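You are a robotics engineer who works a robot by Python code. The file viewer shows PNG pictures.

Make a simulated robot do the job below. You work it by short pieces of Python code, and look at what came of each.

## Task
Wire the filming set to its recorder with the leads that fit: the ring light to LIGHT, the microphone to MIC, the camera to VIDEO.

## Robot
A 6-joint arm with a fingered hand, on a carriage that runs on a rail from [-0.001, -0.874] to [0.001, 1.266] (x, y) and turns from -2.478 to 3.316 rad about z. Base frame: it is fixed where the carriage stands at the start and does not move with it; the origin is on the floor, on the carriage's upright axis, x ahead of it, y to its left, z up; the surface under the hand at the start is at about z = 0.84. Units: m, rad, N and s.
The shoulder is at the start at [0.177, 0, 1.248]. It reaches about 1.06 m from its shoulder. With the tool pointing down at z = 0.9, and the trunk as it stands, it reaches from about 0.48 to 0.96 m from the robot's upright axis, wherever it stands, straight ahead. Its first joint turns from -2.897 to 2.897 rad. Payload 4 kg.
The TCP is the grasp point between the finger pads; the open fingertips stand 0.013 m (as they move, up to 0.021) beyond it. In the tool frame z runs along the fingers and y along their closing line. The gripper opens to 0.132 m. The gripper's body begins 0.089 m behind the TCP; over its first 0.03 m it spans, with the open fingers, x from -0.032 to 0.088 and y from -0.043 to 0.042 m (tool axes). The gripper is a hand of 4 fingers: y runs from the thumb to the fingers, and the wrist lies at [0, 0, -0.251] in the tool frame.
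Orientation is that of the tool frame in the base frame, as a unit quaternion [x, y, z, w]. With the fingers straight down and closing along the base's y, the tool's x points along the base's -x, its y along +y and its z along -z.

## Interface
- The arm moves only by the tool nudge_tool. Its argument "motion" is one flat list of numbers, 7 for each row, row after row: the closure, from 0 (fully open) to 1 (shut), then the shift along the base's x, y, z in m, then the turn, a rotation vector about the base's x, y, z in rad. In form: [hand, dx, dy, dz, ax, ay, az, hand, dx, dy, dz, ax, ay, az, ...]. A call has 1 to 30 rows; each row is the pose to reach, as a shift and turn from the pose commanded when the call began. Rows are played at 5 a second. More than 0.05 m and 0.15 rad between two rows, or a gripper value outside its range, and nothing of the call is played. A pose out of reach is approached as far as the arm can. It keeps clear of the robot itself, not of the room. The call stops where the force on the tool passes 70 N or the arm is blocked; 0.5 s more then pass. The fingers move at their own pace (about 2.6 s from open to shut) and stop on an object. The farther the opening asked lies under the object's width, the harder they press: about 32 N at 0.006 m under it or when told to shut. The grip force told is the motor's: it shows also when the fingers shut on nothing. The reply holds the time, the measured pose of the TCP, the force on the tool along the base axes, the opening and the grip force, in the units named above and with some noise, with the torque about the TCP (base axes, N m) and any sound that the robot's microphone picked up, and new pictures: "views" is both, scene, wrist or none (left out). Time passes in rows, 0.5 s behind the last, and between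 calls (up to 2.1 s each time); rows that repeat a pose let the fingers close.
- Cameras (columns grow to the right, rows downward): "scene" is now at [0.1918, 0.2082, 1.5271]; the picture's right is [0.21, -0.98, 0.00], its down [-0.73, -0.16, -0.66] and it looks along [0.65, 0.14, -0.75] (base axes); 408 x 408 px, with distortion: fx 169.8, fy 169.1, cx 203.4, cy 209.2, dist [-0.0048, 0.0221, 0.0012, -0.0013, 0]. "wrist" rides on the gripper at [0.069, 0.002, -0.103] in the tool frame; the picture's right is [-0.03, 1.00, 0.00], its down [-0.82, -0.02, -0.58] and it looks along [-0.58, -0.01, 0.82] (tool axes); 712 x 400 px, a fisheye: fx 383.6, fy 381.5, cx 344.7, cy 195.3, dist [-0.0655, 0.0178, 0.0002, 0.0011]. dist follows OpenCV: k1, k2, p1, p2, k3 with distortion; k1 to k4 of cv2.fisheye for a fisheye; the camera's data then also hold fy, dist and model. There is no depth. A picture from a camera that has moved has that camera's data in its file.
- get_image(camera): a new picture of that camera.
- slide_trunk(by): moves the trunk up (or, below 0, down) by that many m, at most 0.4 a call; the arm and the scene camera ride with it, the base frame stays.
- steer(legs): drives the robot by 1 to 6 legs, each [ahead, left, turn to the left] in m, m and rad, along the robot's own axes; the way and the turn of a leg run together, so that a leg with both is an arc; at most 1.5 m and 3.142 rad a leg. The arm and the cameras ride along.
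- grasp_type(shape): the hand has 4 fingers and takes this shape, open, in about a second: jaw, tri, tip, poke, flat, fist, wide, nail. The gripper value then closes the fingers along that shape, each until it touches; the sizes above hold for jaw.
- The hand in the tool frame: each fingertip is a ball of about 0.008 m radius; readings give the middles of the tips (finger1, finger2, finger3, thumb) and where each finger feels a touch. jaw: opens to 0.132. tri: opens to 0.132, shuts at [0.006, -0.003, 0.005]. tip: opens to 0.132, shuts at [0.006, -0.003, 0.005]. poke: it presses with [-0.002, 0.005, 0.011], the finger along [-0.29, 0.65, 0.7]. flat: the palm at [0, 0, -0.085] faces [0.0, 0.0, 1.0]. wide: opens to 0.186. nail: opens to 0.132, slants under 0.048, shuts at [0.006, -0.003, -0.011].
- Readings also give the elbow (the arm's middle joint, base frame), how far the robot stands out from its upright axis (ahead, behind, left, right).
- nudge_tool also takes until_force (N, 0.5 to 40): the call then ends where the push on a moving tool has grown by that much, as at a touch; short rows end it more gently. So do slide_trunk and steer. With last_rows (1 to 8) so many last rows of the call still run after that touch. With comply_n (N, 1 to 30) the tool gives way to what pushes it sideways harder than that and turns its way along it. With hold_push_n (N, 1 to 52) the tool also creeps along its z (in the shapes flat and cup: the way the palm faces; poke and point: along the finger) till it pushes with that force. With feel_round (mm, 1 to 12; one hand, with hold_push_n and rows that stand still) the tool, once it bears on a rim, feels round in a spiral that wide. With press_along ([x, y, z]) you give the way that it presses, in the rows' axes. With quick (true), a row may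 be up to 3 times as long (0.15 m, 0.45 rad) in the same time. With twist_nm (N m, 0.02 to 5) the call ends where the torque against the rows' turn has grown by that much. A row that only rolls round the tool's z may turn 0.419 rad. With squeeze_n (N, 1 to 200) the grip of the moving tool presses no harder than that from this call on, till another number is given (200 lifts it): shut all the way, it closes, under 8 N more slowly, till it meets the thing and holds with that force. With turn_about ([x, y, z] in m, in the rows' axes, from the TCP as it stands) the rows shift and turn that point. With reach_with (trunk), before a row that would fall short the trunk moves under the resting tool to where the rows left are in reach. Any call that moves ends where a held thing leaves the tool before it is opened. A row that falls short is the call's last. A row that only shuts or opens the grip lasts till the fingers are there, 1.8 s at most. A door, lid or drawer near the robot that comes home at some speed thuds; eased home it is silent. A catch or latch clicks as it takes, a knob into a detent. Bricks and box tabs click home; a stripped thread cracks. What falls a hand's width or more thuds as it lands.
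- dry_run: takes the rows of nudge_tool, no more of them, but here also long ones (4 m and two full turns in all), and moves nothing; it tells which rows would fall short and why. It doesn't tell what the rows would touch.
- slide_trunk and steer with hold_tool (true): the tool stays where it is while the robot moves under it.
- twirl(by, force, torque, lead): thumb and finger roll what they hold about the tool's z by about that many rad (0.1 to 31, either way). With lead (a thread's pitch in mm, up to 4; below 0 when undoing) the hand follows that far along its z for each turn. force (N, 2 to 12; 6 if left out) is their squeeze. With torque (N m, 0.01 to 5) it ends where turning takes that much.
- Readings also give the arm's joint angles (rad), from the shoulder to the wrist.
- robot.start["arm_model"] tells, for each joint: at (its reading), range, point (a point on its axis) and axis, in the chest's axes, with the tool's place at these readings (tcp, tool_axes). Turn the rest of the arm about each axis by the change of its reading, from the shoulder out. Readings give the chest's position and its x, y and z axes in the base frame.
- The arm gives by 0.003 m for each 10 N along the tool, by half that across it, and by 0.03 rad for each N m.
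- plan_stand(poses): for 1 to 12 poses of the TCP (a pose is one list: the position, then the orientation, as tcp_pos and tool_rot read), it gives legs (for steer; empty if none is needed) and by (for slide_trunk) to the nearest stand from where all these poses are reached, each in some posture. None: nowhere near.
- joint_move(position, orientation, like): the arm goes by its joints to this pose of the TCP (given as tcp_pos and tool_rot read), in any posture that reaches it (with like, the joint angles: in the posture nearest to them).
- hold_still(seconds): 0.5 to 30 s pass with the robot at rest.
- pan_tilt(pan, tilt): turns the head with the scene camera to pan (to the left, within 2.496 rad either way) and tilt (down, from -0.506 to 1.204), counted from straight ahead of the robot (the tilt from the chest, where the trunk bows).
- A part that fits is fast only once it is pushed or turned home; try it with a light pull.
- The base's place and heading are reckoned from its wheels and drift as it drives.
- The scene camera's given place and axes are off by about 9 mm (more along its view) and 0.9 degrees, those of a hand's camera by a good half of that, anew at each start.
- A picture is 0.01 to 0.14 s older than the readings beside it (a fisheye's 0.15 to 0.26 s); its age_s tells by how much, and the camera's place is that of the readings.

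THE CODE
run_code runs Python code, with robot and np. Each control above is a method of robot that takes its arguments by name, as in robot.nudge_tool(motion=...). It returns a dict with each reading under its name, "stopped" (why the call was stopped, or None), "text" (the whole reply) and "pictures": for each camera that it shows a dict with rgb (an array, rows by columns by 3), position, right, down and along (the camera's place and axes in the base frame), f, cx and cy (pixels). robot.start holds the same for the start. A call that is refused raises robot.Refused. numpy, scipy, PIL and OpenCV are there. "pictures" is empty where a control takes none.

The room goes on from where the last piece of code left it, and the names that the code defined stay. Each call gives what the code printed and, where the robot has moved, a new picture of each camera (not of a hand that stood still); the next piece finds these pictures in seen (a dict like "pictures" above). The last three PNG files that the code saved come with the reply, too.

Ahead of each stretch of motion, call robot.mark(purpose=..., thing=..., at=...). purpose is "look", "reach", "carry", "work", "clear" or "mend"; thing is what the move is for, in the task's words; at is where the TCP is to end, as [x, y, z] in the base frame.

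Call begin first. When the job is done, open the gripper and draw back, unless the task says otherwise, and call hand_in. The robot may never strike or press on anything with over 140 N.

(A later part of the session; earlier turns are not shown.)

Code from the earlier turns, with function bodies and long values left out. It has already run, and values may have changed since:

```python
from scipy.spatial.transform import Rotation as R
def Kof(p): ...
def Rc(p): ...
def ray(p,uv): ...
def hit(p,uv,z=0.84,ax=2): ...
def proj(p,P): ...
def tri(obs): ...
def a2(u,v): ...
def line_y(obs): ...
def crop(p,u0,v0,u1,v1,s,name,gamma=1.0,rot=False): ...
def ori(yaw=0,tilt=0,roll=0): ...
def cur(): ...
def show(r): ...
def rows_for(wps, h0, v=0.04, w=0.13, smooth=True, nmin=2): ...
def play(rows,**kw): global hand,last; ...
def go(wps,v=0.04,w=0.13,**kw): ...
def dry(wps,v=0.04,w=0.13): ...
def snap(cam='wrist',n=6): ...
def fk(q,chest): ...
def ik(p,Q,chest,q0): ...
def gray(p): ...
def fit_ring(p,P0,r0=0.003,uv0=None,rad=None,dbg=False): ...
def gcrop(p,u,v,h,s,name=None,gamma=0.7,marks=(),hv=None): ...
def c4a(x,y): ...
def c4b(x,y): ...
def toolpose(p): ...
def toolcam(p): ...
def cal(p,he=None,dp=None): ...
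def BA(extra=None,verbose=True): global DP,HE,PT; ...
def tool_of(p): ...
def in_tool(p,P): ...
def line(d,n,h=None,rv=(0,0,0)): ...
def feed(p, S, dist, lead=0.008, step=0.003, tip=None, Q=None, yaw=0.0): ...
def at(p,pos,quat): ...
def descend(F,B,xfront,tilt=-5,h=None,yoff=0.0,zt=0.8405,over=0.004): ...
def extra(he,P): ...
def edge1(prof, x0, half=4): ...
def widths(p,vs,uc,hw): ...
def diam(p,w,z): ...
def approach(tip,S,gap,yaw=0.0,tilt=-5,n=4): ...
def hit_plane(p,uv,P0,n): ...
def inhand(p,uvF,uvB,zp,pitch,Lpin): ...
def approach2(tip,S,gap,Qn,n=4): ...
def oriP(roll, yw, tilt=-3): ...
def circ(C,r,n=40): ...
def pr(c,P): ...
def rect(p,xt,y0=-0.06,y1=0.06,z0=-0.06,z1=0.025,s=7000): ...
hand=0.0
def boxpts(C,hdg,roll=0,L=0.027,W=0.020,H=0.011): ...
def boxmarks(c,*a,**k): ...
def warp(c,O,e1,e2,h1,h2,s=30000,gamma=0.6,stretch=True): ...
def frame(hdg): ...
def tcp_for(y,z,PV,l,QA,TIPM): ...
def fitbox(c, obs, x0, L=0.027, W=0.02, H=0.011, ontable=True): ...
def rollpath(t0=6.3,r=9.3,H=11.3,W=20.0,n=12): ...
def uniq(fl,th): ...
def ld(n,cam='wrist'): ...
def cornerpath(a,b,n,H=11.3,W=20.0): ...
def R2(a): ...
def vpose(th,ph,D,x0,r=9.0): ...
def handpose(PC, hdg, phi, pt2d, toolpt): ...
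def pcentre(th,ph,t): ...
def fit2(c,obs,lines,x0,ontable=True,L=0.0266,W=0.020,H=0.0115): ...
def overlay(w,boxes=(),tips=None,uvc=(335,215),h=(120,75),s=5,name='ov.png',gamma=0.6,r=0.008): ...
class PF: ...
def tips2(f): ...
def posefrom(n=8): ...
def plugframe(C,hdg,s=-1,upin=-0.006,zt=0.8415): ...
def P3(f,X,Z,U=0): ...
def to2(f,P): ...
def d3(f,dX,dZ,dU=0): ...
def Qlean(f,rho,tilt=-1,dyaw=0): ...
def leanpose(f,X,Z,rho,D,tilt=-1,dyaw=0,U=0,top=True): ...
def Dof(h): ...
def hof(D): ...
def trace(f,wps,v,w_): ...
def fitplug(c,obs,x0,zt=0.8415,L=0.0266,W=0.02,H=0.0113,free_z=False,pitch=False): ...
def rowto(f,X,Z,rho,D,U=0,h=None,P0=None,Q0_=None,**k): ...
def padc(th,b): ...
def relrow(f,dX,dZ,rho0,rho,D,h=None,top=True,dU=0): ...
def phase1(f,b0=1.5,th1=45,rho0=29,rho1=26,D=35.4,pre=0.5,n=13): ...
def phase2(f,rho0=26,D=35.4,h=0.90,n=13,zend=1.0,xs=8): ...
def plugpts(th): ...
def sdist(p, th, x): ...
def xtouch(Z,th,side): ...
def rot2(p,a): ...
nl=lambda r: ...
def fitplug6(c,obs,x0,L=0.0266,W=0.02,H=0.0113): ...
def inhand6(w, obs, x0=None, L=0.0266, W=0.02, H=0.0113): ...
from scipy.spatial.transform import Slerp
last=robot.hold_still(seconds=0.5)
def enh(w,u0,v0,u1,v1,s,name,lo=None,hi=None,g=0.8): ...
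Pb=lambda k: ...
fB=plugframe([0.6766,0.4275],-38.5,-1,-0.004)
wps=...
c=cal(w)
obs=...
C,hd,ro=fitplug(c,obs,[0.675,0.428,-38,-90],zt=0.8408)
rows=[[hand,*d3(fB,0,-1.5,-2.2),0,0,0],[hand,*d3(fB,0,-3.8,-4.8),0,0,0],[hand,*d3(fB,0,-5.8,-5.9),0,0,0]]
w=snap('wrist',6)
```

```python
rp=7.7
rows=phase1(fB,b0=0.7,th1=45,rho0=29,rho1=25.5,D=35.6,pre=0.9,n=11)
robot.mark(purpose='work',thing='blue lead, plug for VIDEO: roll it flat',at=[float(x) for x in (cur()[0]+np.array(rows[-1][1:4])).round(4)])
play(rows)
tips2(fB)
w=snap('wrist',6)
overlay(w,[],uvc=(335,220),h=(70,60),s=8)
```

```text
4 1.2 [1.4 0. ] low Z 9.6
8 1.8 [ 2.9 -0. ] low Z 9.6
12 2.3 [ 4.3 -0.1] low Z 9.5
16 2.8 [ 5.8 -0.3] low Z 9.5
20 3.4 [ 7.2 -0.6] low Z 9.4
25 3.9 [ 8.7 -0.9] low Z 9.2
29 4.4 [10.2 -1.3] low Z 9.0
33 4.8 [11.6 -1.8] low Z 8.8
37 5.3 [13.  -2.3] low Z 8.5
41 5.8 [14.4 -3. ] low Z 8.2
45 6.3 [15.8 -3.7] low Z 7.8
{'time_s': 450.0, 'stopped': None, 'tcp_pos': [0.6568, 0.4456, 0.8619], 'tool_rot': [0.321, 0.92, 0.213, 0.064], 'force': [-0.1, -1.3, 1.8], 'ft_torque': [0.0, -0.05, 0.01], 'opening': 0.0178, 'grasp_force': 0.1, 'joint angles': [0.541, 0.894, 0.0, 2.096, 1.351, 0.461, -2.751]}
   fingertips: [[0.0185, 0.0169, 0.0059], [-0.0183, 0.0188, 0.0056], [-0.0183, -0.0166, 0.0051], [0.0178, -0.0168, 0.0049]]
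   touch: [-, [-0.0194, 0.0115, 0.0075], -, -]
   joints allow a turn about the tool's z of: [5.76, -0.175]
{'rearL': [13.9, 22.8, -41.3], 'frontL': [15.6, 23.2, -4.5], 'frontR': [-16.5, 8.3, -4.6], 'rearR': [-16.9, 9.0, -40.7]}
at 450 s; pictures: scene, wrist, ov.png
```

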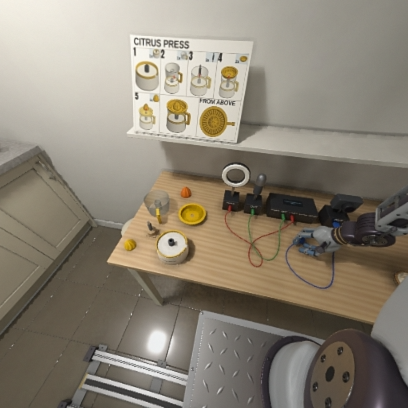

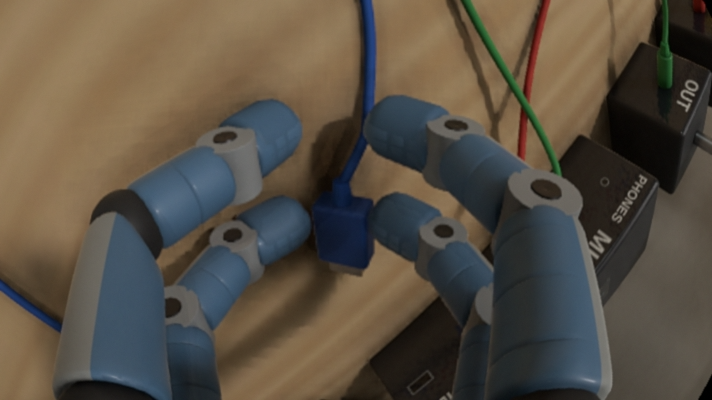

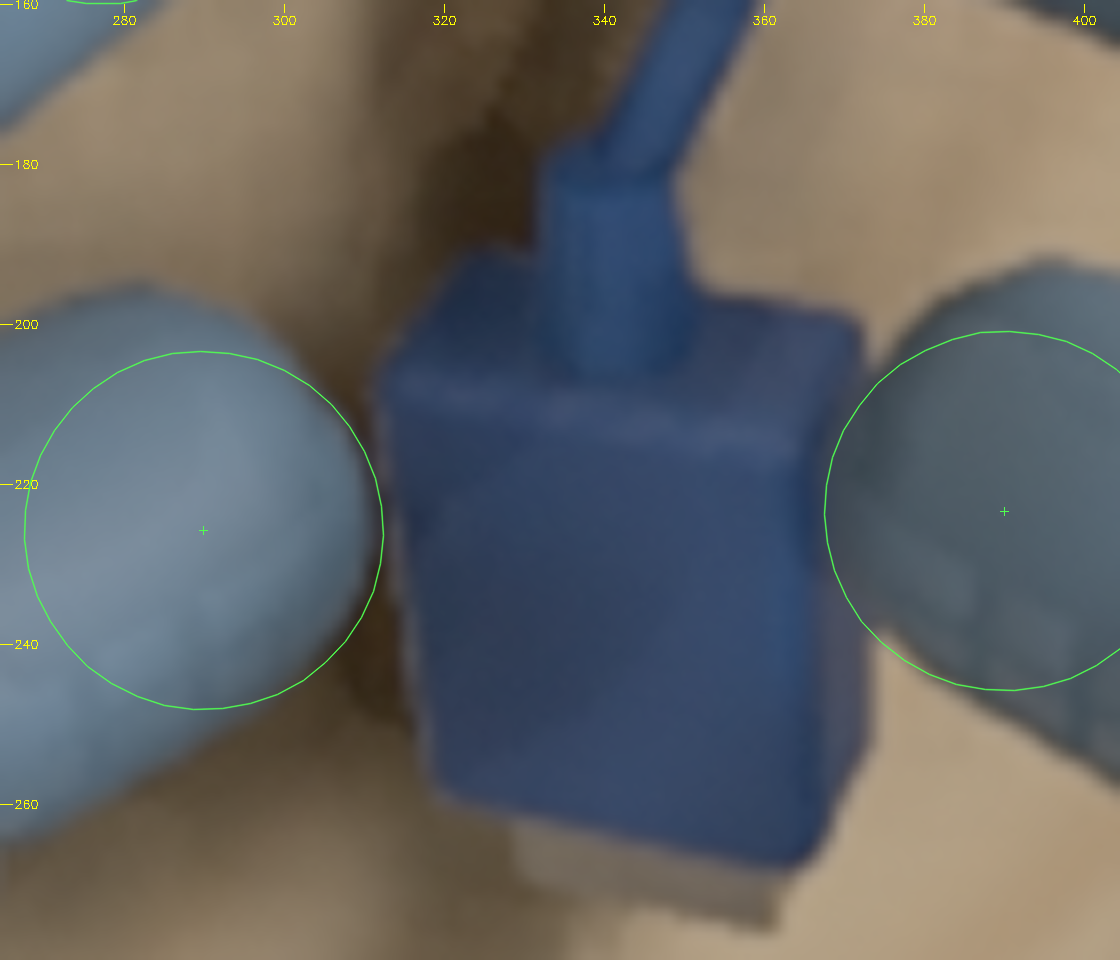

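```python
rows=[]
for rho in [24.5,22.7,20.5,18.3,16,14,12.2,11]:
    s=(25.5-rho)/14.5
    rows.append(relrow(fB,4.2*s,0.5*s,25.5,rho,36,top=False))
robot.mark(purpose='work',thing='blue lead, plug for VIDEO: roll it flat',at=[float(x) for x in (cur()[0]+np.array(rows[-1][1:4])).round(4)])
play(rows)
tips2(fB)
w=snap('wrist',6)
overlay(w,[],uvc=(335,220),h=(70,60),s=8)
```

```text
{'time_s': 451.9, 'stopped': None, 'tcp_pos': [0.6613, 0.451, 0.8573], 'tool_rot': [0.331, 0.938, 0.095, 0.026], 'force': [0.9, 0.2, 0.9], 'ft_torque': [0.0, -0.04, 0.05], 'opening': 0.0178, 'grasp_force': 0.1, 'joint angles': [0.394, 0.862, 0.0, 2.072, 0.874, 0.253, -2.136]}
   fingertips: [[0.0185, 0.0169, 0.0059], [-0.0182, 0.017, 0.0056], [-0.0181, -0.018, 0.0051], [0.0178, -0.0168, 0.0049]]
   touch: [-, [-0.0185, 0.0102, 0.0071], [-0.0204, -0.0135, 0.0071], -]
   joints allow a turn about the tool's z of: [5.061, -0.873]
{'rearL': [21.0, 13.6, -41.0], 'frontL': [20.9, 13.4, -4.3], 'frontR': [-13.5, 7.0, -4.7], 'rearR': [-12.2, 8.0, -40.6]}
at 452 s; pictures: scene, wrist, ov.png
```

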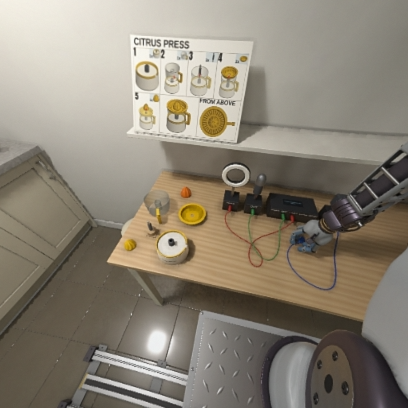

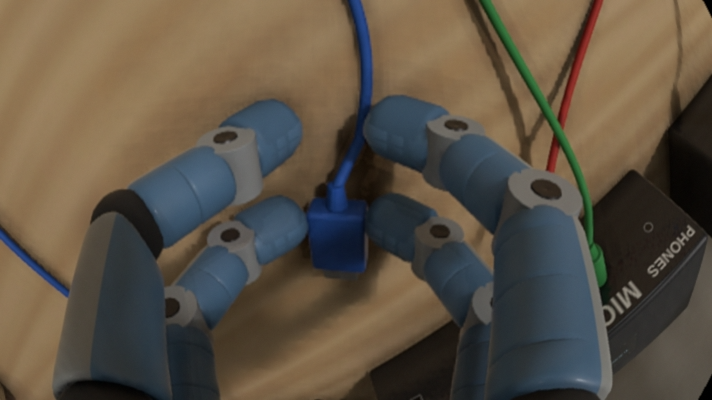

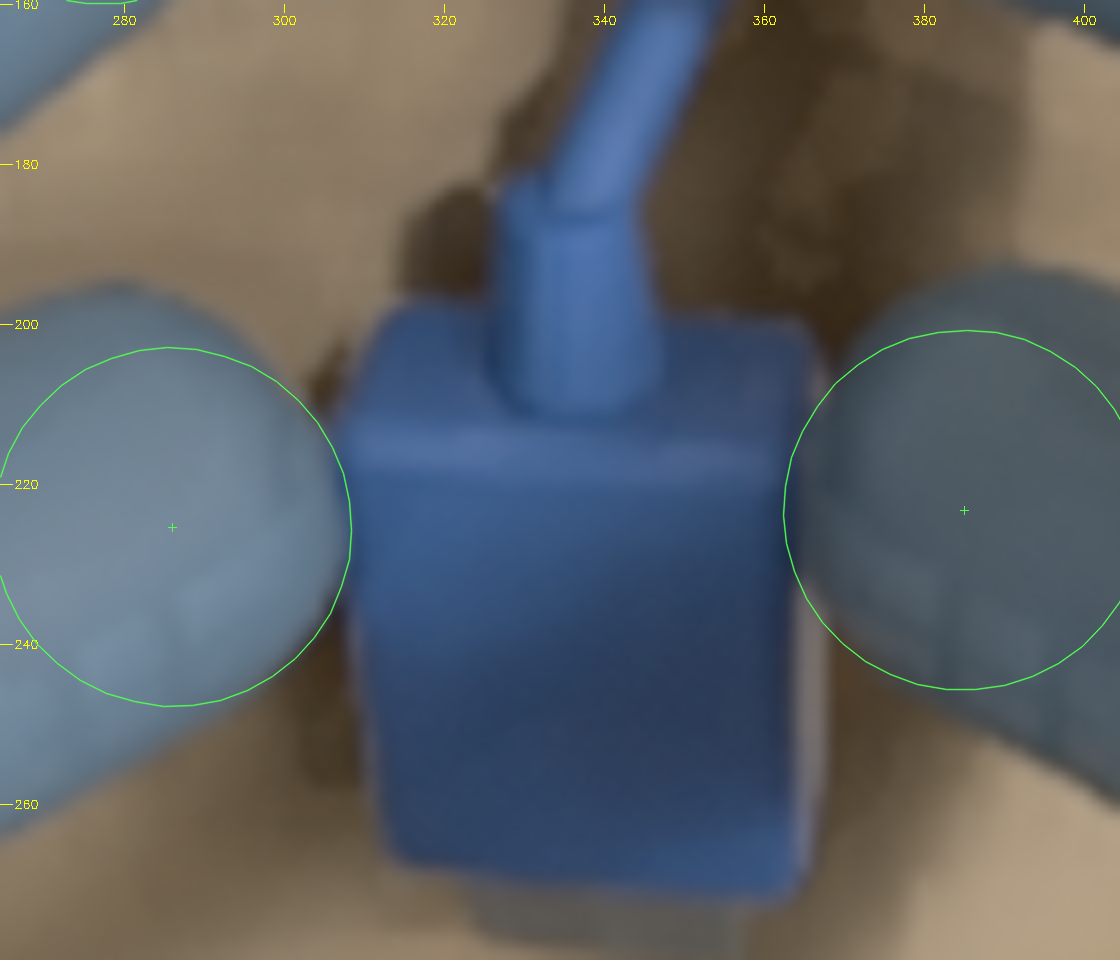

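```python
rows=[]
for rho in [9.8,8,6,4,2,0.7,0]:
    s=(11-rho)/11
    rows.append(relrow(fB,3.0*s,1.0*s,11,rho,36,top=False))
robot.mark(purpose='work',thing='blue lead, plug for VIDEO: roll it flat',at=[float(x) for x in (cur()[0]+np.array(rows[-1][1:4])).round(4)])
play(rows)
tips2(fB)
w=snap('wrist',6)
overlay(w,[],uvc=(335,225),h=(70,60),s=8)
```

```text
{'time_s': 453.8, 'stopped': None, 'tcp_pos': [0.6649, 0.4553, 0.8557], 'tool_rot': [0.332, 0.943, 0.003, -0.007], 'force': [0.3, -0.2, 1.3], 'ft_torque': [0.0, 0.0, 0.05], 'opening': 0.018, 'grasp_force': 0.1, 'joint angles': [0.29, 0.871, 0.0, 2.018, 0.028, 0.269, -1.206]}
   fingertips: [[0.0185, 0.0169, 0.0059], [-0.0184, 0.0168, 0.0043], [-0.0179, -0.0166, 0.005], [0.0178, -0.0168, 0.0049]]
   touch: [-, [-0.0184, 0.0111, 0.0061], [-0.0188, -0.0105, 0.0049], -]
   joints allow a turn about the tool's z of: [4.189, -1.745]
{'rearL': [25.8, 8.6, -41.0], 'frontL': [25.5, 9.6, -4.0], 'frontR': [-7.9, 8.9, -4.7], 'rearR': [-7.9, 9.6, -40.4]}
at 454 s; pictures: scene, wrist, ov.png
```

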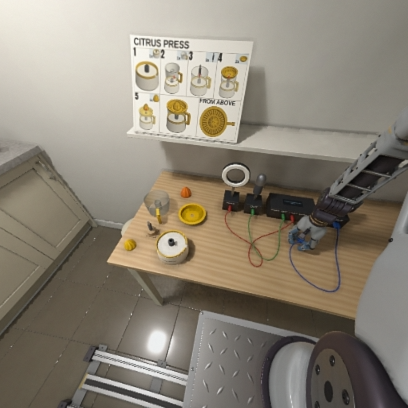

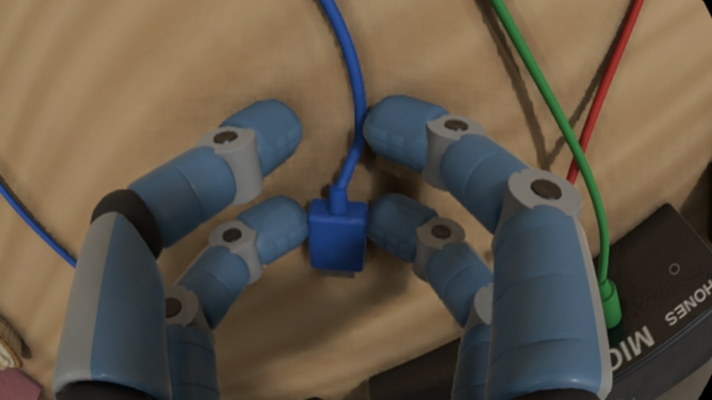

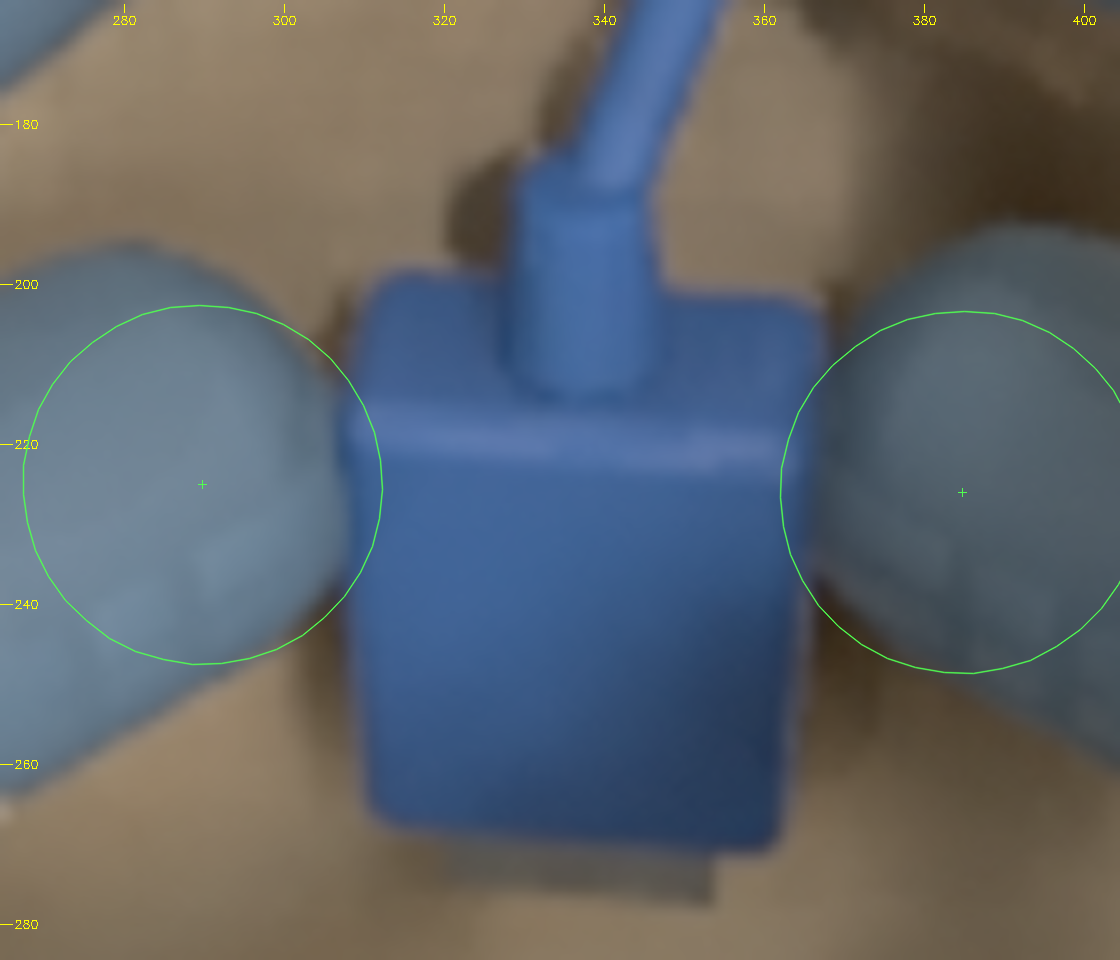

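```python
obs={(-1,-1,1):(306,217.5),(-1,1,1):(365.5,221),(1,-1,1):(310,267.5),(1,1,1):(362.5,271.8),(-1,-1,-1):(311,197.5),(-1,1,-1):(368,201.5)}
Ct,Rt_=inhand6(w,obs)
for t in [(-0.018,0.018,0.0048),(-0.018,-0.018,0.0048)]: print('pad in plug frame',(Rt_.inv().apply(np.array(t)-Ct)*1000).round(1))
P,Q=cur()
for k in [(-1,-1,-1),(-1,1,-1),(1,-1,-1),(1,1,-1)]: print(k,to2(fB,P+Q.apply(Ct+Rt_.apply(np.array(k)*[0.0133,0.01,0.00565]))).round(1))
```

```text
C(tool) [-0.0261 -0.      0.0084] yaw -1.8 pitch(down) 4.1 roll 5.3 maxres 1.0 sd [0.0006 0.0001 0.0007 0.4694 0.7114 0.7748]
pad in plug frame [-8.8 18.   1.3]
pad in plug frame [ -7.7 -17.9   4.7]
(-1, -1, -1) [ -0.3   0.1 -10.7]
(-1, 1, -1) [19.6  1.9 -9.8]
(1, -1, -1) [-1.2 -2.3 15.8]
(1, 1, -1) [18.7 -0.4 16.7]
at 454 s; pictures: none, as the robot has not moved
```

```python
robot.mark(purpose='reach',thing='blue lead, plug for VIDEO',at=[float(x) for x in cur()[0]])
play([[hand,0,0,-0.0008,0,0,0]]+[[0.925,0,0,-0.0008,0,0,0]]*4,squeeze_n=200)
tips2(fB)
w=snap('wrist',6)
overlay(w,[],uvc=(335,225),h=(70,60),s=8)
```

```text
{'time_s': 459.7, 'stopped': None, 'tcp_pos': [0.6637, 0.456, 0.8554], 'tool_rot': [0.333, 0.943, 0.004, -0.008], 'force': [0.7, 0.1, -0.3], 'ft_torque': [0.01, -0.01, -0.02], 'opening': 0.0155, 'grasp_force': 29.7, 'joint angles': [0.291, 0.873, 0.0, 2.018, 0.031, 0.265, -1.21]}
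   mean force: [-0.1, 0.32, 0.15]
   fingertips: [[0.0181, 0.0034, 0.0003], [-0.019, 0.0148, 0.0046], [-0.0178, -0.0153, 0.0044], [0.018, -0.0063, 0.0008]]
   touch: [-, [-0.0184, 0.0107, 0.0043], [-0.019, -0.0093, 0.0039], -]
   joints allow a turn about the tool's z of: [4.189, -1.745]
{'rearL': [12.2, 13.9, -41.9], 'frontL': [23.3, 9.0, -4.8], 'frontR': [-6.8, 9.2, -6.2], 'rearR': [2.5, 13.4, -41.9]}
at 460 s; pictures: scene, wrist, ov.png
```

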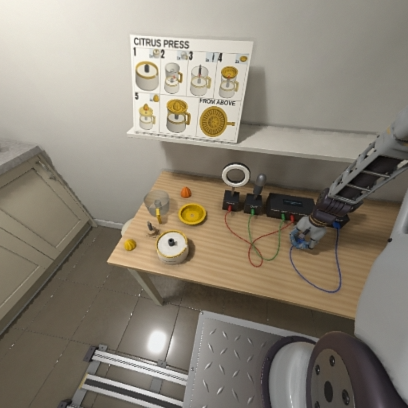

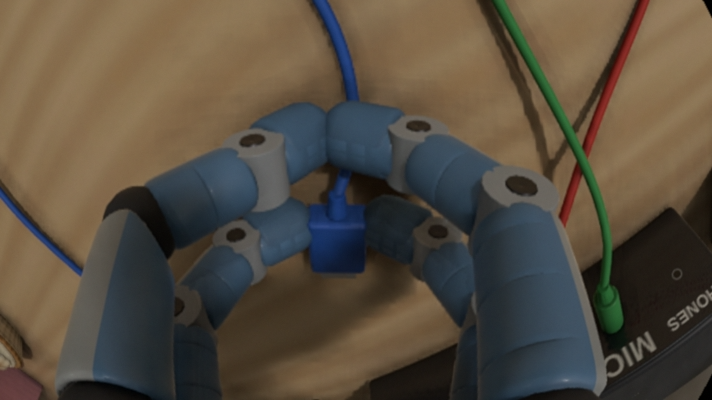

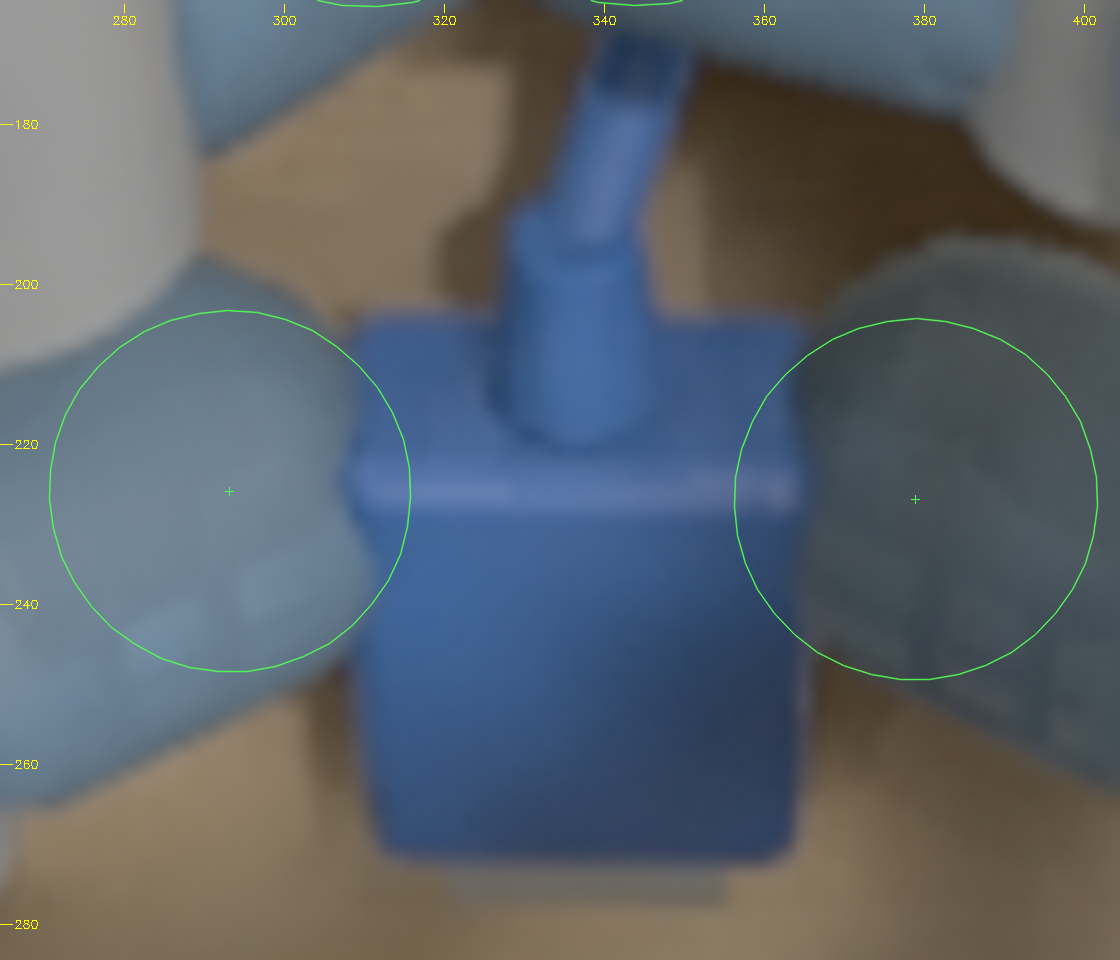

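```python
obs={(-1,-1,1):(306.5,225.5),(-1,1,1):(366,226),(1,-1,1):(311.3,272.2),(1,1,1):(363.8,273),(-1,-1,-1):(308.5,203.4),(-1,1,-1):(366.5,204)}
Ct,Rt_=inhand6(w,obs)
for t in [(-0.0185,0.015,0.0045),(-0.0185,-0.015,0.0045)]: print('pad in plug frame',(Rt_.inv().apply(np.array(t)-Ct)*1000).round(1))
TIP=Ct+Rt_.apply([0.021,0,0]); Qn=Rt_.inv(); print(TIP,(Qn*ori(0,0,0).inv()).as_euler('zyx',degrees=True))
S_V=np.array([0.790,0.390,0.877])
P0,Q0_=cur()
Pend=S_V-[0.016,0,0]-Qn.apply(TIP); print(Pend)
sl=Slerp([0,1],R.concatenate([Q0_,Qn]))
wps=[(P0+[0.002,-0.002,0.014],Q0_,hand),((P0+Pend)/2+[-0.008,-0.008,0.016],sl(0.6),hand),(Pend,Qn,hand)]
dry(wps,v=0.015,w=0.07)
```

```text
C(tool) [-0.0268 -0.0001  0.007 ] yaw -1.1 pitch(down) 7.3 roll 1.0 maxres 1.0 sd [0.0006 0.0001 0.0007 0.4723 0.6733 0.7482]
pad in plug frame [-8.8 15.   1.2]
pad in plug frame [ -8.2 -15.    1.8]
[-0.0476 -0.0005  0.0097] [ 1.0836 -7.3266 -1.0192]
[0.7256 0.3897 0.8806]
14 every row is in reach
fingertips at the last pose, as now bent (base frame): [[0.708, 0.391, 0.878], [0.744, 0.404, 0.878], [0.745, 0.374, 0.879], [0.709, 0.382, 0.877]]
at 460 s; pictures: scene, wrist
```

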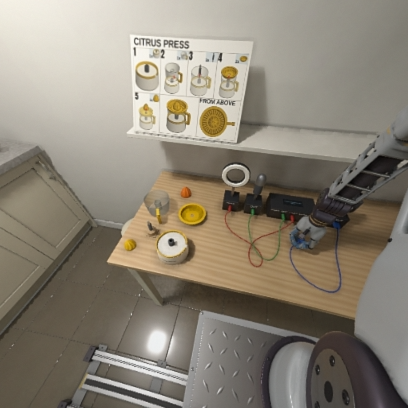

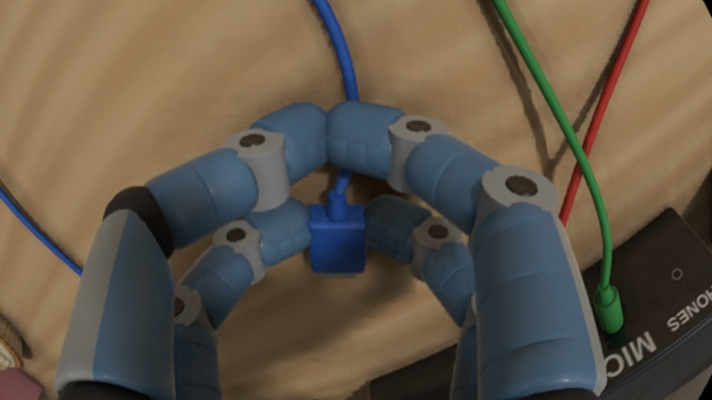

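```python
robot.mark(purpose='carry',thing='blue lead, plug to VIDEO',at=[float(x) for x in Pend.round(4)])
rows=list(rows_for(wps,hand,v=0.014,w=0.065)); play(rows+[rows[-1]]*2)
w=snap('wrist',8)
overlay(w,[],uvc=(335,260),h=(85,75),s=7,gamma=0.5)
print(proj(cal(w),S_V))
```

```text
{'time_s': 463.0, 'stopped': None, 'tcp_pos': [0.7281, 0.3885, 0.8814], 'tool_rot': [-0.011, 0.998, -0.008, 0.064], 'force': [0.1, -0.4, 0.6], 'ft_torque': [-0.02, -0.01, -0.02], 'opening': 0.0155, 'grasp_force': 29.5, 'joint angles': [0.384, 0.866, 0.0, 1.887, 0.126, 0.267, -2.093]}
   mean force: [0.39, -0.58, 0.03]
   fingertips: [[0.0181, 0.0034, 0.0003], [-0.019, 0.0148, 0.0046], [-0.0178, -0.0153, 0.0044], [0.018, -0.0063, 0.0008]]
   touch: [-, [-0.0178, 0.0113, 0.0044], [-0.0185, -0.0096, 0.0045], -]
   joints allow a turn about the tool's z of: [5.061, -0.873]
[340.1466 290.1216]
at 463 s; pictures: scene, wrist, ov.png
```

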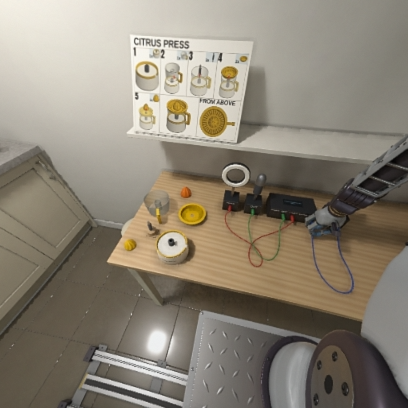

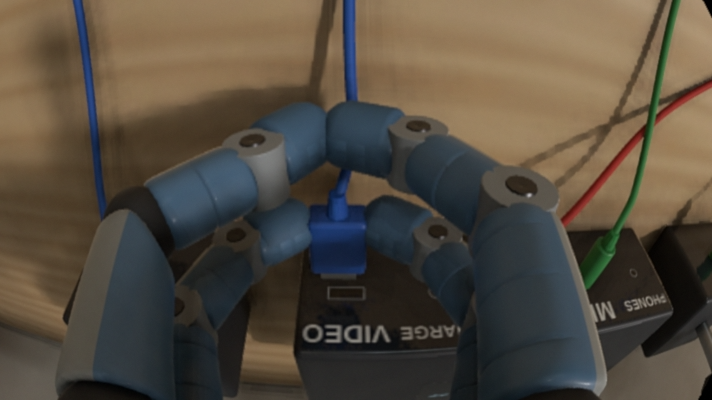

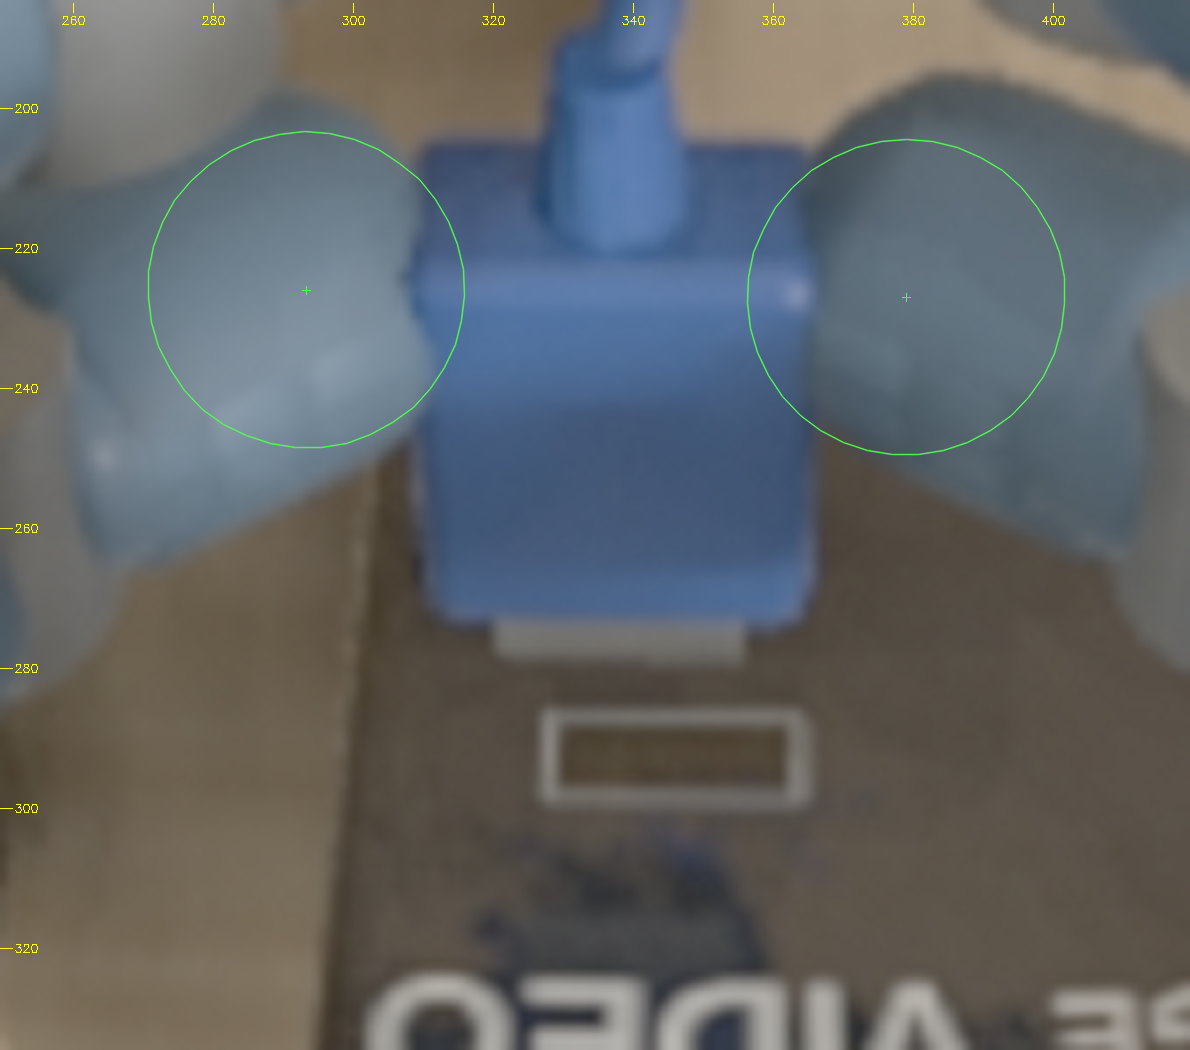

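```python
c=cal(w)
obs={(-1,-1,1):(307,225.5),(-1,1,1):(366.5,226),(1,-1,1):(311.5,273.7),(1,1,1):(365,274.7),(-1,-1,-1):(309.5,204.5),(-1,1,-1):(366.3,205)}
Ct,Rt_=inhand6(w,obs)
tc=cal(toolcam(w))
print([proj(tc,Ct+Rt_.apply(k)).round(1) for k in [(0.0203,-0.007,0.00225),(0.0203,0.007,0.00225)]])
uvS=(346,293)
a_,b_=hit(c,uvS,0.877),hit(c,uvS,0.7900,0); print('z plane',a_.round(4),'x plane',b_.round(4))
TIP=Ct+Rt_.apply([0.021,0,0]); P,Q=cur(); print('tip',(P+Q.apply(TIP)).round(4),(Q*Rt_).as_euler('zyx',degrees=True))
S_V=(a_+b_)/2; Qn=R.from_euler('z',0.3,degrees=True)*Rt_.inv()
rows=approach2(TIP,S_V,0.004,Qn,5); print(np.round(rows,4))
```

```text
C(tool) [-0.0275  0.0001  0.0071] yaw -0.8 pitch(down) 5.3 roll 1.2 maxres 0.9 sd [0.0006 0.0001 0.0007 0.4717 0.6945 0.7617]
[array([321.5, 278.3]), array([356.1, 278.8])]
z plane [0.7924 0.3926 0.877 ] x plane [0.79   0.3926 0.8785]
tip [0.7772 0.3893 0.8786] [ 0.4225 -2.0459  0.3293]
G [0.7382 0.392  0.8823] d [0.0101 0.0035 0.0009] rv [-0.0057  0.0357 -0.002 ]
[[ 0.925   0.0031  0.0017  0.0005 -0.0029  0.0179 -0.001 ]
 [ 0.925   0.0059  0.0035  0.0009 -0.0057  0.0357 -0.002 ]
 [ 0.925   0.0082  0.0035  0.0009 -0.0057  0.0357 -0.002 ]
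 [ 0.925   0.0096  0.0035  0.0009 -0.0057  0.0357 -0.002 ]
 [ 0.925   0.0101  0.0035  0.0009 -0.0057  0.0357 -0.002 ]]
at 463 s; pictures: none, as the robot has not moved
```

```python
robot.mark(purpose='carry',thing='blue lead, plug to VIDEO',at=[0.7382,0.392,0.8823])
rows=list(rows); play(rows+[rows[-1]]*3)
w=snap('wrist',12); c=cal(w)
P,Q=cur(); print('tip',(P+Q.apply(TIP)).round(4))
enh(w,295,255,380,325,12,'m.png')
Pb=lambda k:P+Q.apply(Ct+Rt_.apply(k))
for g in (2,3,4,5,6,7):
    xf=Pb([0.021,0,0])[0]+g/1000
    mir=lambda p:np.array([2*xf-p[0],p[1],p[2]])
    t=Pb([0.021,0,0])
    print(g,'mirror v: tip top %.1f junction %.1f body top front %.1f'%tuple(proj(c,mir(Pb(k)))[1] for k in ([0.021,0,0.00225],[0.0133,0,0.00225],[0.0133,0,0.00565])),
      'if in line, frame top edge at',proj(c,[xf,t[1],t[2]+0.00375]).round(1))
```

```text
{'time_s': 464.7, 'stopped': None, 'tcp_pos': [0.7365, 0.3922, 0.8828], 'tool_rot': [-0.013, 0.999, -0.011, 0.044], 'force': [0.0, 0.0, 0.2], 'ft_torque': [0.01, 0.02, -0.01], 'opening': 0.0155, 'grasp_force': 29.4, 'joint angles': [0.363, 0.881, 0.0, 1.834, 0.028, 0.335, -1.979]}
   mean force: [0.14, -0.29, -0.23]
   fingertips: [[0.0181, 0.0034, 0.0003], [-0.019, 0.0148, 0.0046], [-0.0178, -0.0153, 0.0044], [0.018, -0.0063, 0.0008]]
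   touch: [-, [-0.0187, 0.0116, 0.004], [-0.0194, -0.0092, 0.0045], -]
   joints allow a turn about the tool's z of: [4.887, -1.047]
tip [0.7855 0.3931 0.878 ]
2 mirror v: tip top 290.4 junction 300.7 body top front 307.1 if in line, frame top edge at [339.2 290.6]
3 mirror v: tip top 293.2 junction 303.2 body top front 309.5 if in line, frame top edge at [339.3 292. ]
4 mirror v: tip top 295.8 junction 305.6 body top front 312.0 if in line, frame top edge at [339.3 293.3]
5 mirror v: tip top 298.4 junction 308.0 body top front 314.3 if in line, frame top edge at [339.4 294.7]
6 mirror v: tip top 301.0 junction 310.4 body top front 316.6 if in line, frame top edge at [339.4 296. ]
7 mirror v: tip top 303.5 junction 312.7 body top front 318.9 if in line, frame top edge at [339.4 297.4]
at 465 s; pictures: scene, wrist, m.png
```

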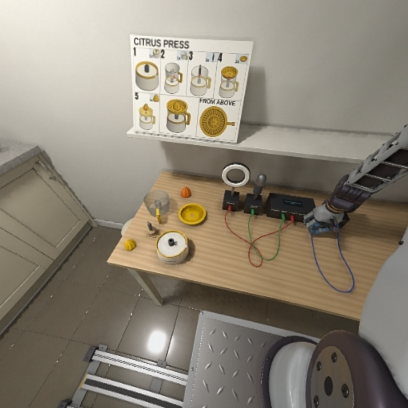

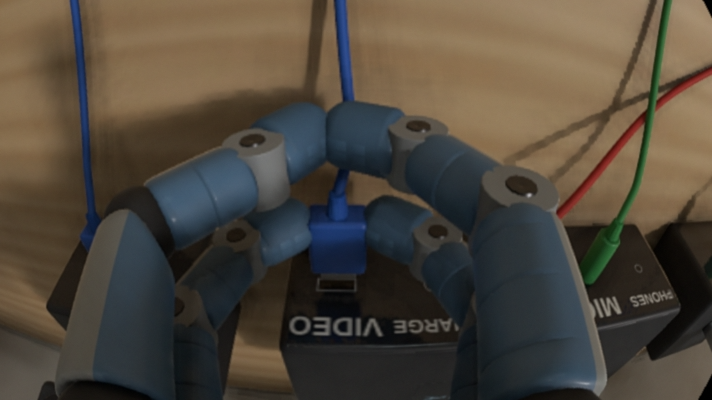

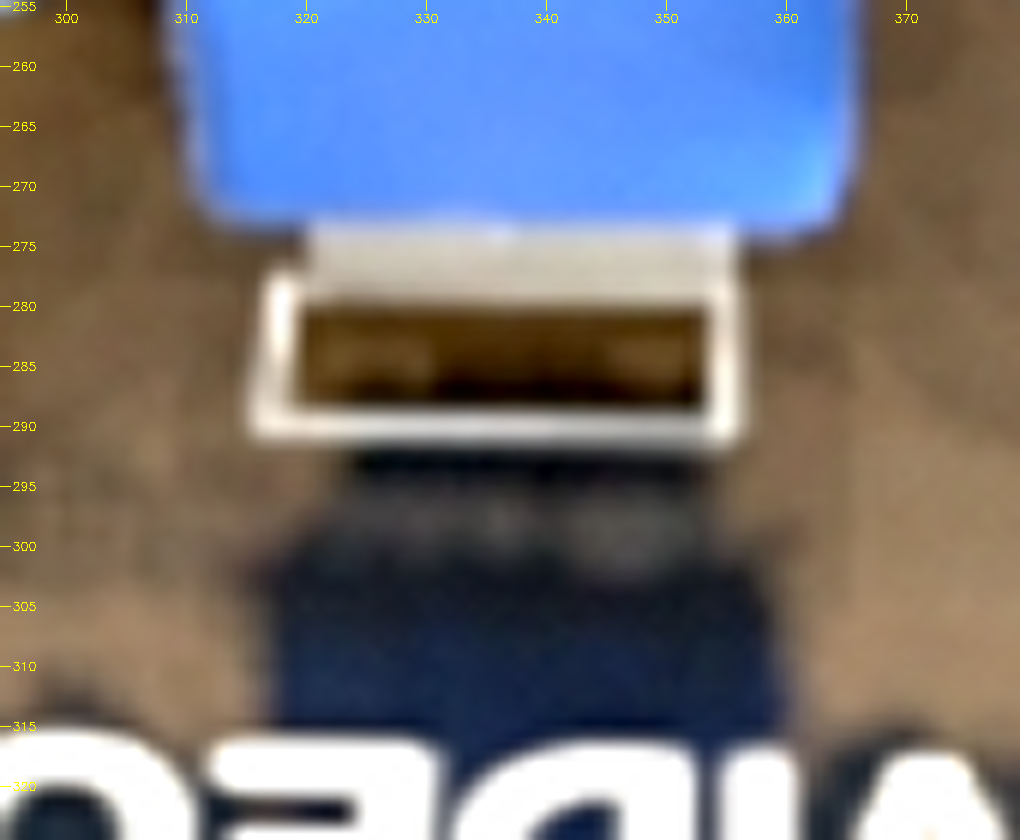

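```python
robot.mark(purpose='work',thing='blue plug into VIDEO',at=[0.748,0.3912,0.8825])
play([[hand,0,-0.001,-0.0003,0,0,0]]*9,hold_push_n=4.5,press_along=[1,0,0])
P,Q=cur(); print('tip',(P+Q.apply(TIP)).round(4))
w=snap('wrist',8); enh(w,295,245,380,315,12,'m.png')
```

```text
{'time_s': 466.7, 'stopped': None, 'tcp_pos': [0.7425, 0.3914, 0.8812], 'tool_rot': [-0.011, 0.999, -0.012, 0.043], 'force': [-3.7, -0.2, 0.2], 'ft_torque': [-0.01, -0.05, 0.0], 'opening': 0.0155, 'grasp_force': 29.9, 'joint angles': [0.36, 0.89, 0.0, 1.812, 0.026, 0.351, -1.972]}
   mean force: [-1.82, 0.13, 0.15]
   fingertips: [[0.0181, 0.0034, 0.0003], [-0.019, 0.0148, 0.0046], [-0.0178, -0.0153, 0.0044], [0.018, -0.0063, 0.0008]]
   touch: [-, [-0.0186, 0.0109, 0.0046], [-0.0185, -0.0103, 0.0039], -]
   joints allow a turn about the tool's z of: [4.887, -1.047]
tip [0.7915 0.3921 0.8763]
at 467 s; pictures: scene, wrist, m.png
```

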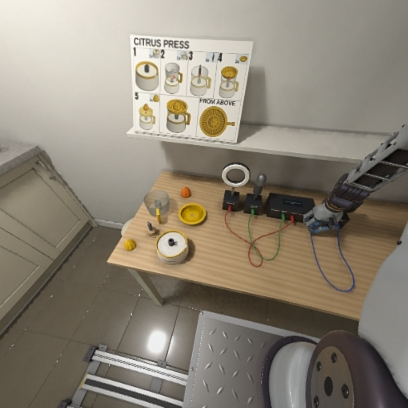

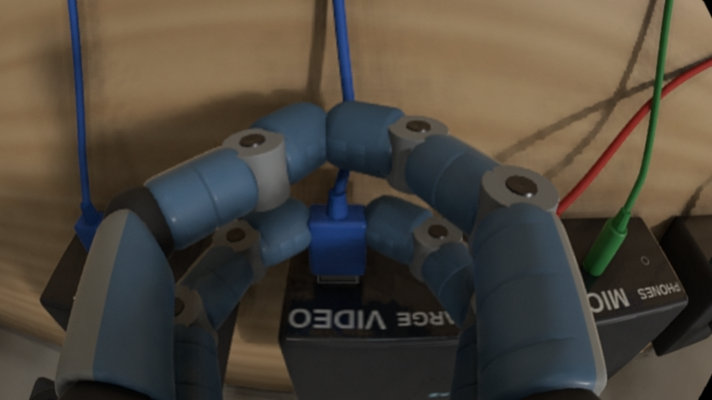

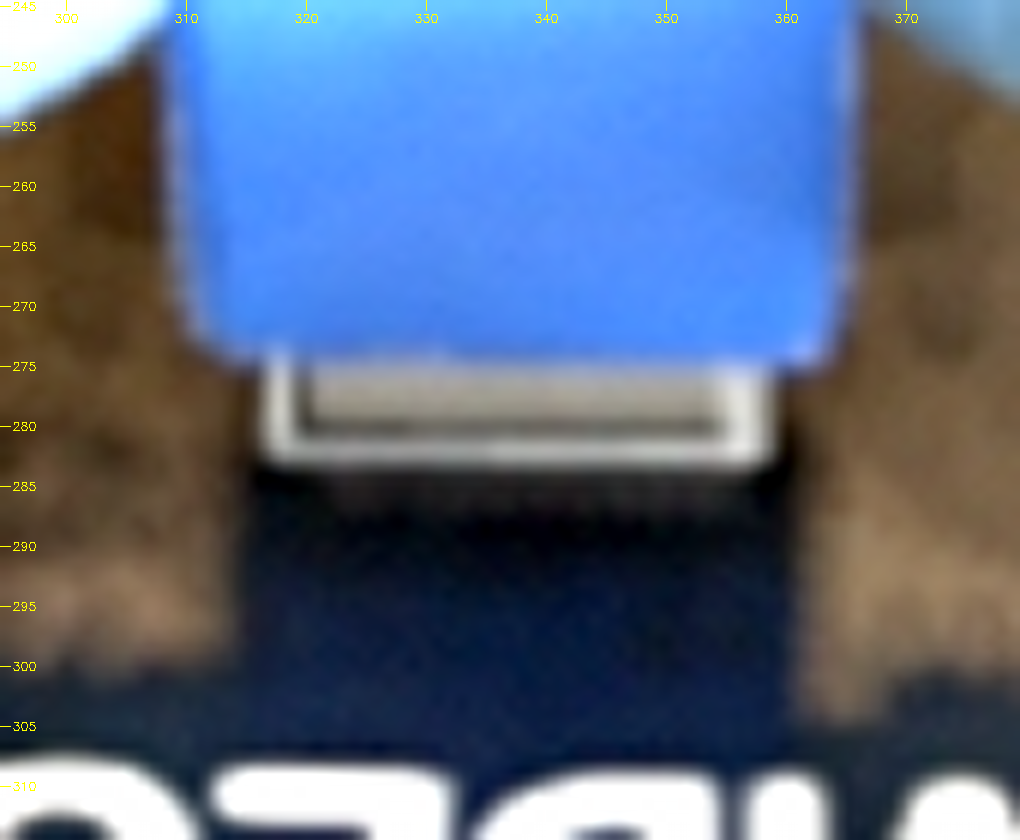

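```python
play([[hand,0,0,0.0005,0,0,0]]*7,hold_push_n=10,press_along=[1,0,0])
print([l for l in last['text'].split('\n') if 'heard' in l])
P,Q=cur(); print('tip',(P+Q.apply(TIP)).round(4))
w=snap('wrist',8); enh(w,295,245,380,315,12,'m.png')
```

```text
{'time_s': 468.5, 'stopped': None, 'tcp_pos': [0.7458, 0.3922, 0.8798], 'tool_rot': [-0.012, 0.999, -0.01, 0.042], 'force': [-10.7, 0.4, 1.1], 'ft_torque': [0.01, -0.02, 0.01], 'opening': 0.0155, 'grasp_force': 29.6, 'joint angles': [0.358, 0.895, 0.0, 1.798, 0.026, 0.361, -1.969]}
   mean force: [-7.92, 0.07, 0.62]
   fingertips: [[0.0181, 0.0034, 0.0003], [-0.019, 0.0148, 0.0046], [-0.0178, -0.0153, 0.0044], [0.018, -0.0063, 0.0008]]
   touch: [-, [-0.0178, 0.0112, 0.0042], [-0.0188, -0.0096, 0.0046], -]
   joints allow a turn about the tool's z of: [4.887, -1.047]
[]
tip [0.7948 0.393  0.8748]
at 469 s; pictures: scene, wrist, m.png
```

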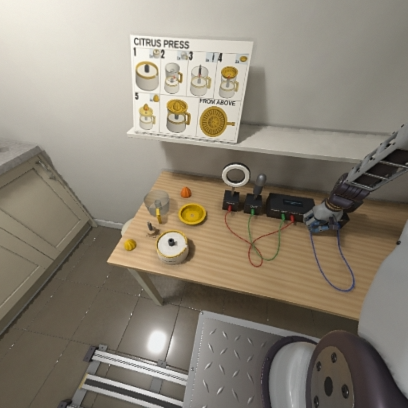

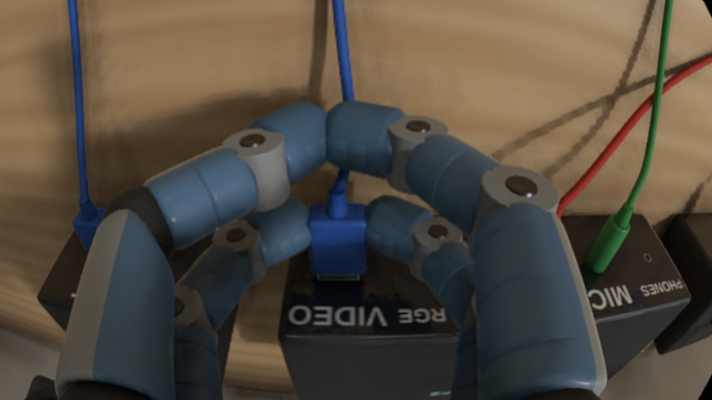

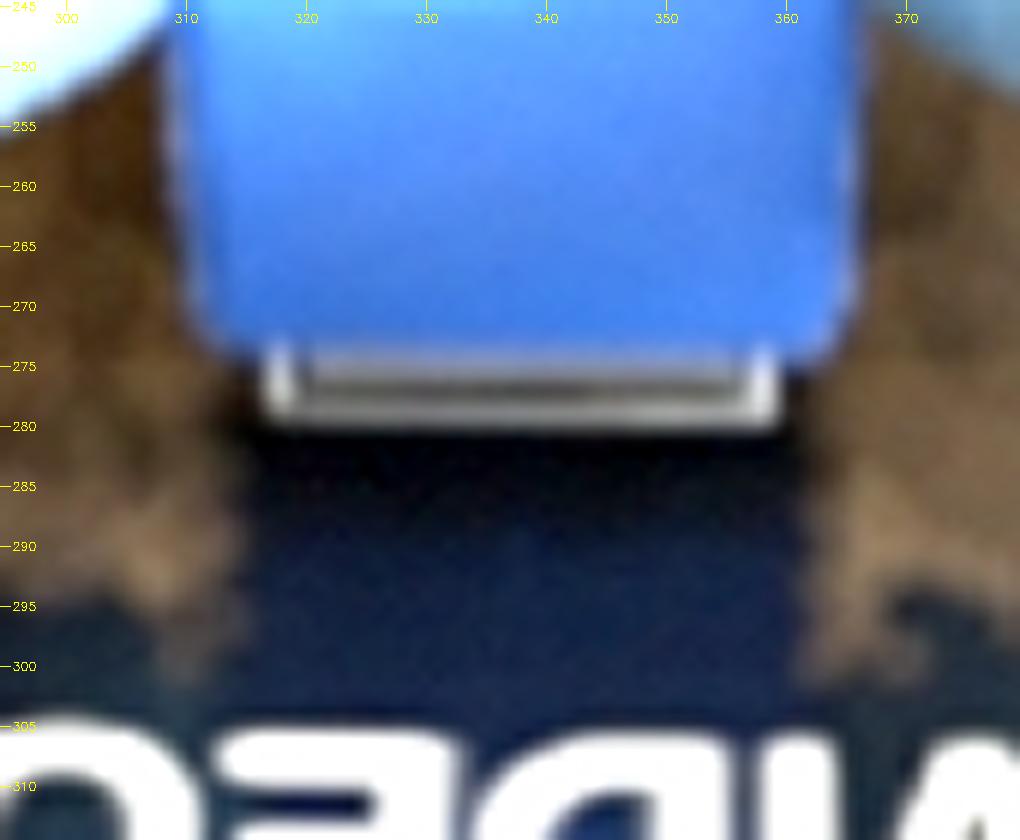

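```python
play([[hand,0,0,0.0005,0,0,0]]*8,hold_push_n=18,press_along=[1,0,0])
print([l for l in last['text'].split('\n') if 'heard' in l])
P,Q=cur(); print('tip',(P+Q.apply(TIP)).round(4))
w=snap('wrist',8); enh(w,295,245,380,315,12,'m.png')
```

```text
{'time_s': 470.4, 'stopped': None, 'tcp_pos': [0.7504, 0.3915, 0.8803], 'tool_rot': [-0.012, 0.999, -0.01, 0.04], 'force': [-17.9, 0.6, 4.0], 'ft_torque': [-0.04, -0.03, -0.02], 'opening': 0.0154, 'grasp_force': 29.0, 'joint angles': [0.354, 0.902, 0.0, 1.777, 0.024, 0.38, -1.963]}
   mean force: [-13.87, 0.08, 1.99]
   fingertips: [[0.0181, 0.0034, 0.0003], [-0.019, 0.0148, 0.0046], [-0.0178, -0.0153, 0.0044], [0.018, -0.0063, 0.0008]]
   touch: [-, [-0.0177, 0.0114, 0.004], [-0.0191, -0.0101, 0.0039], -]
   joints allow a turn about the tool's z of: [4.887, -1.047]
   heard: snap
['heard: snap']
tip [0.7993 0.3923 0.8751]
at 470 s; pictures: scene, wrist, m.png
```

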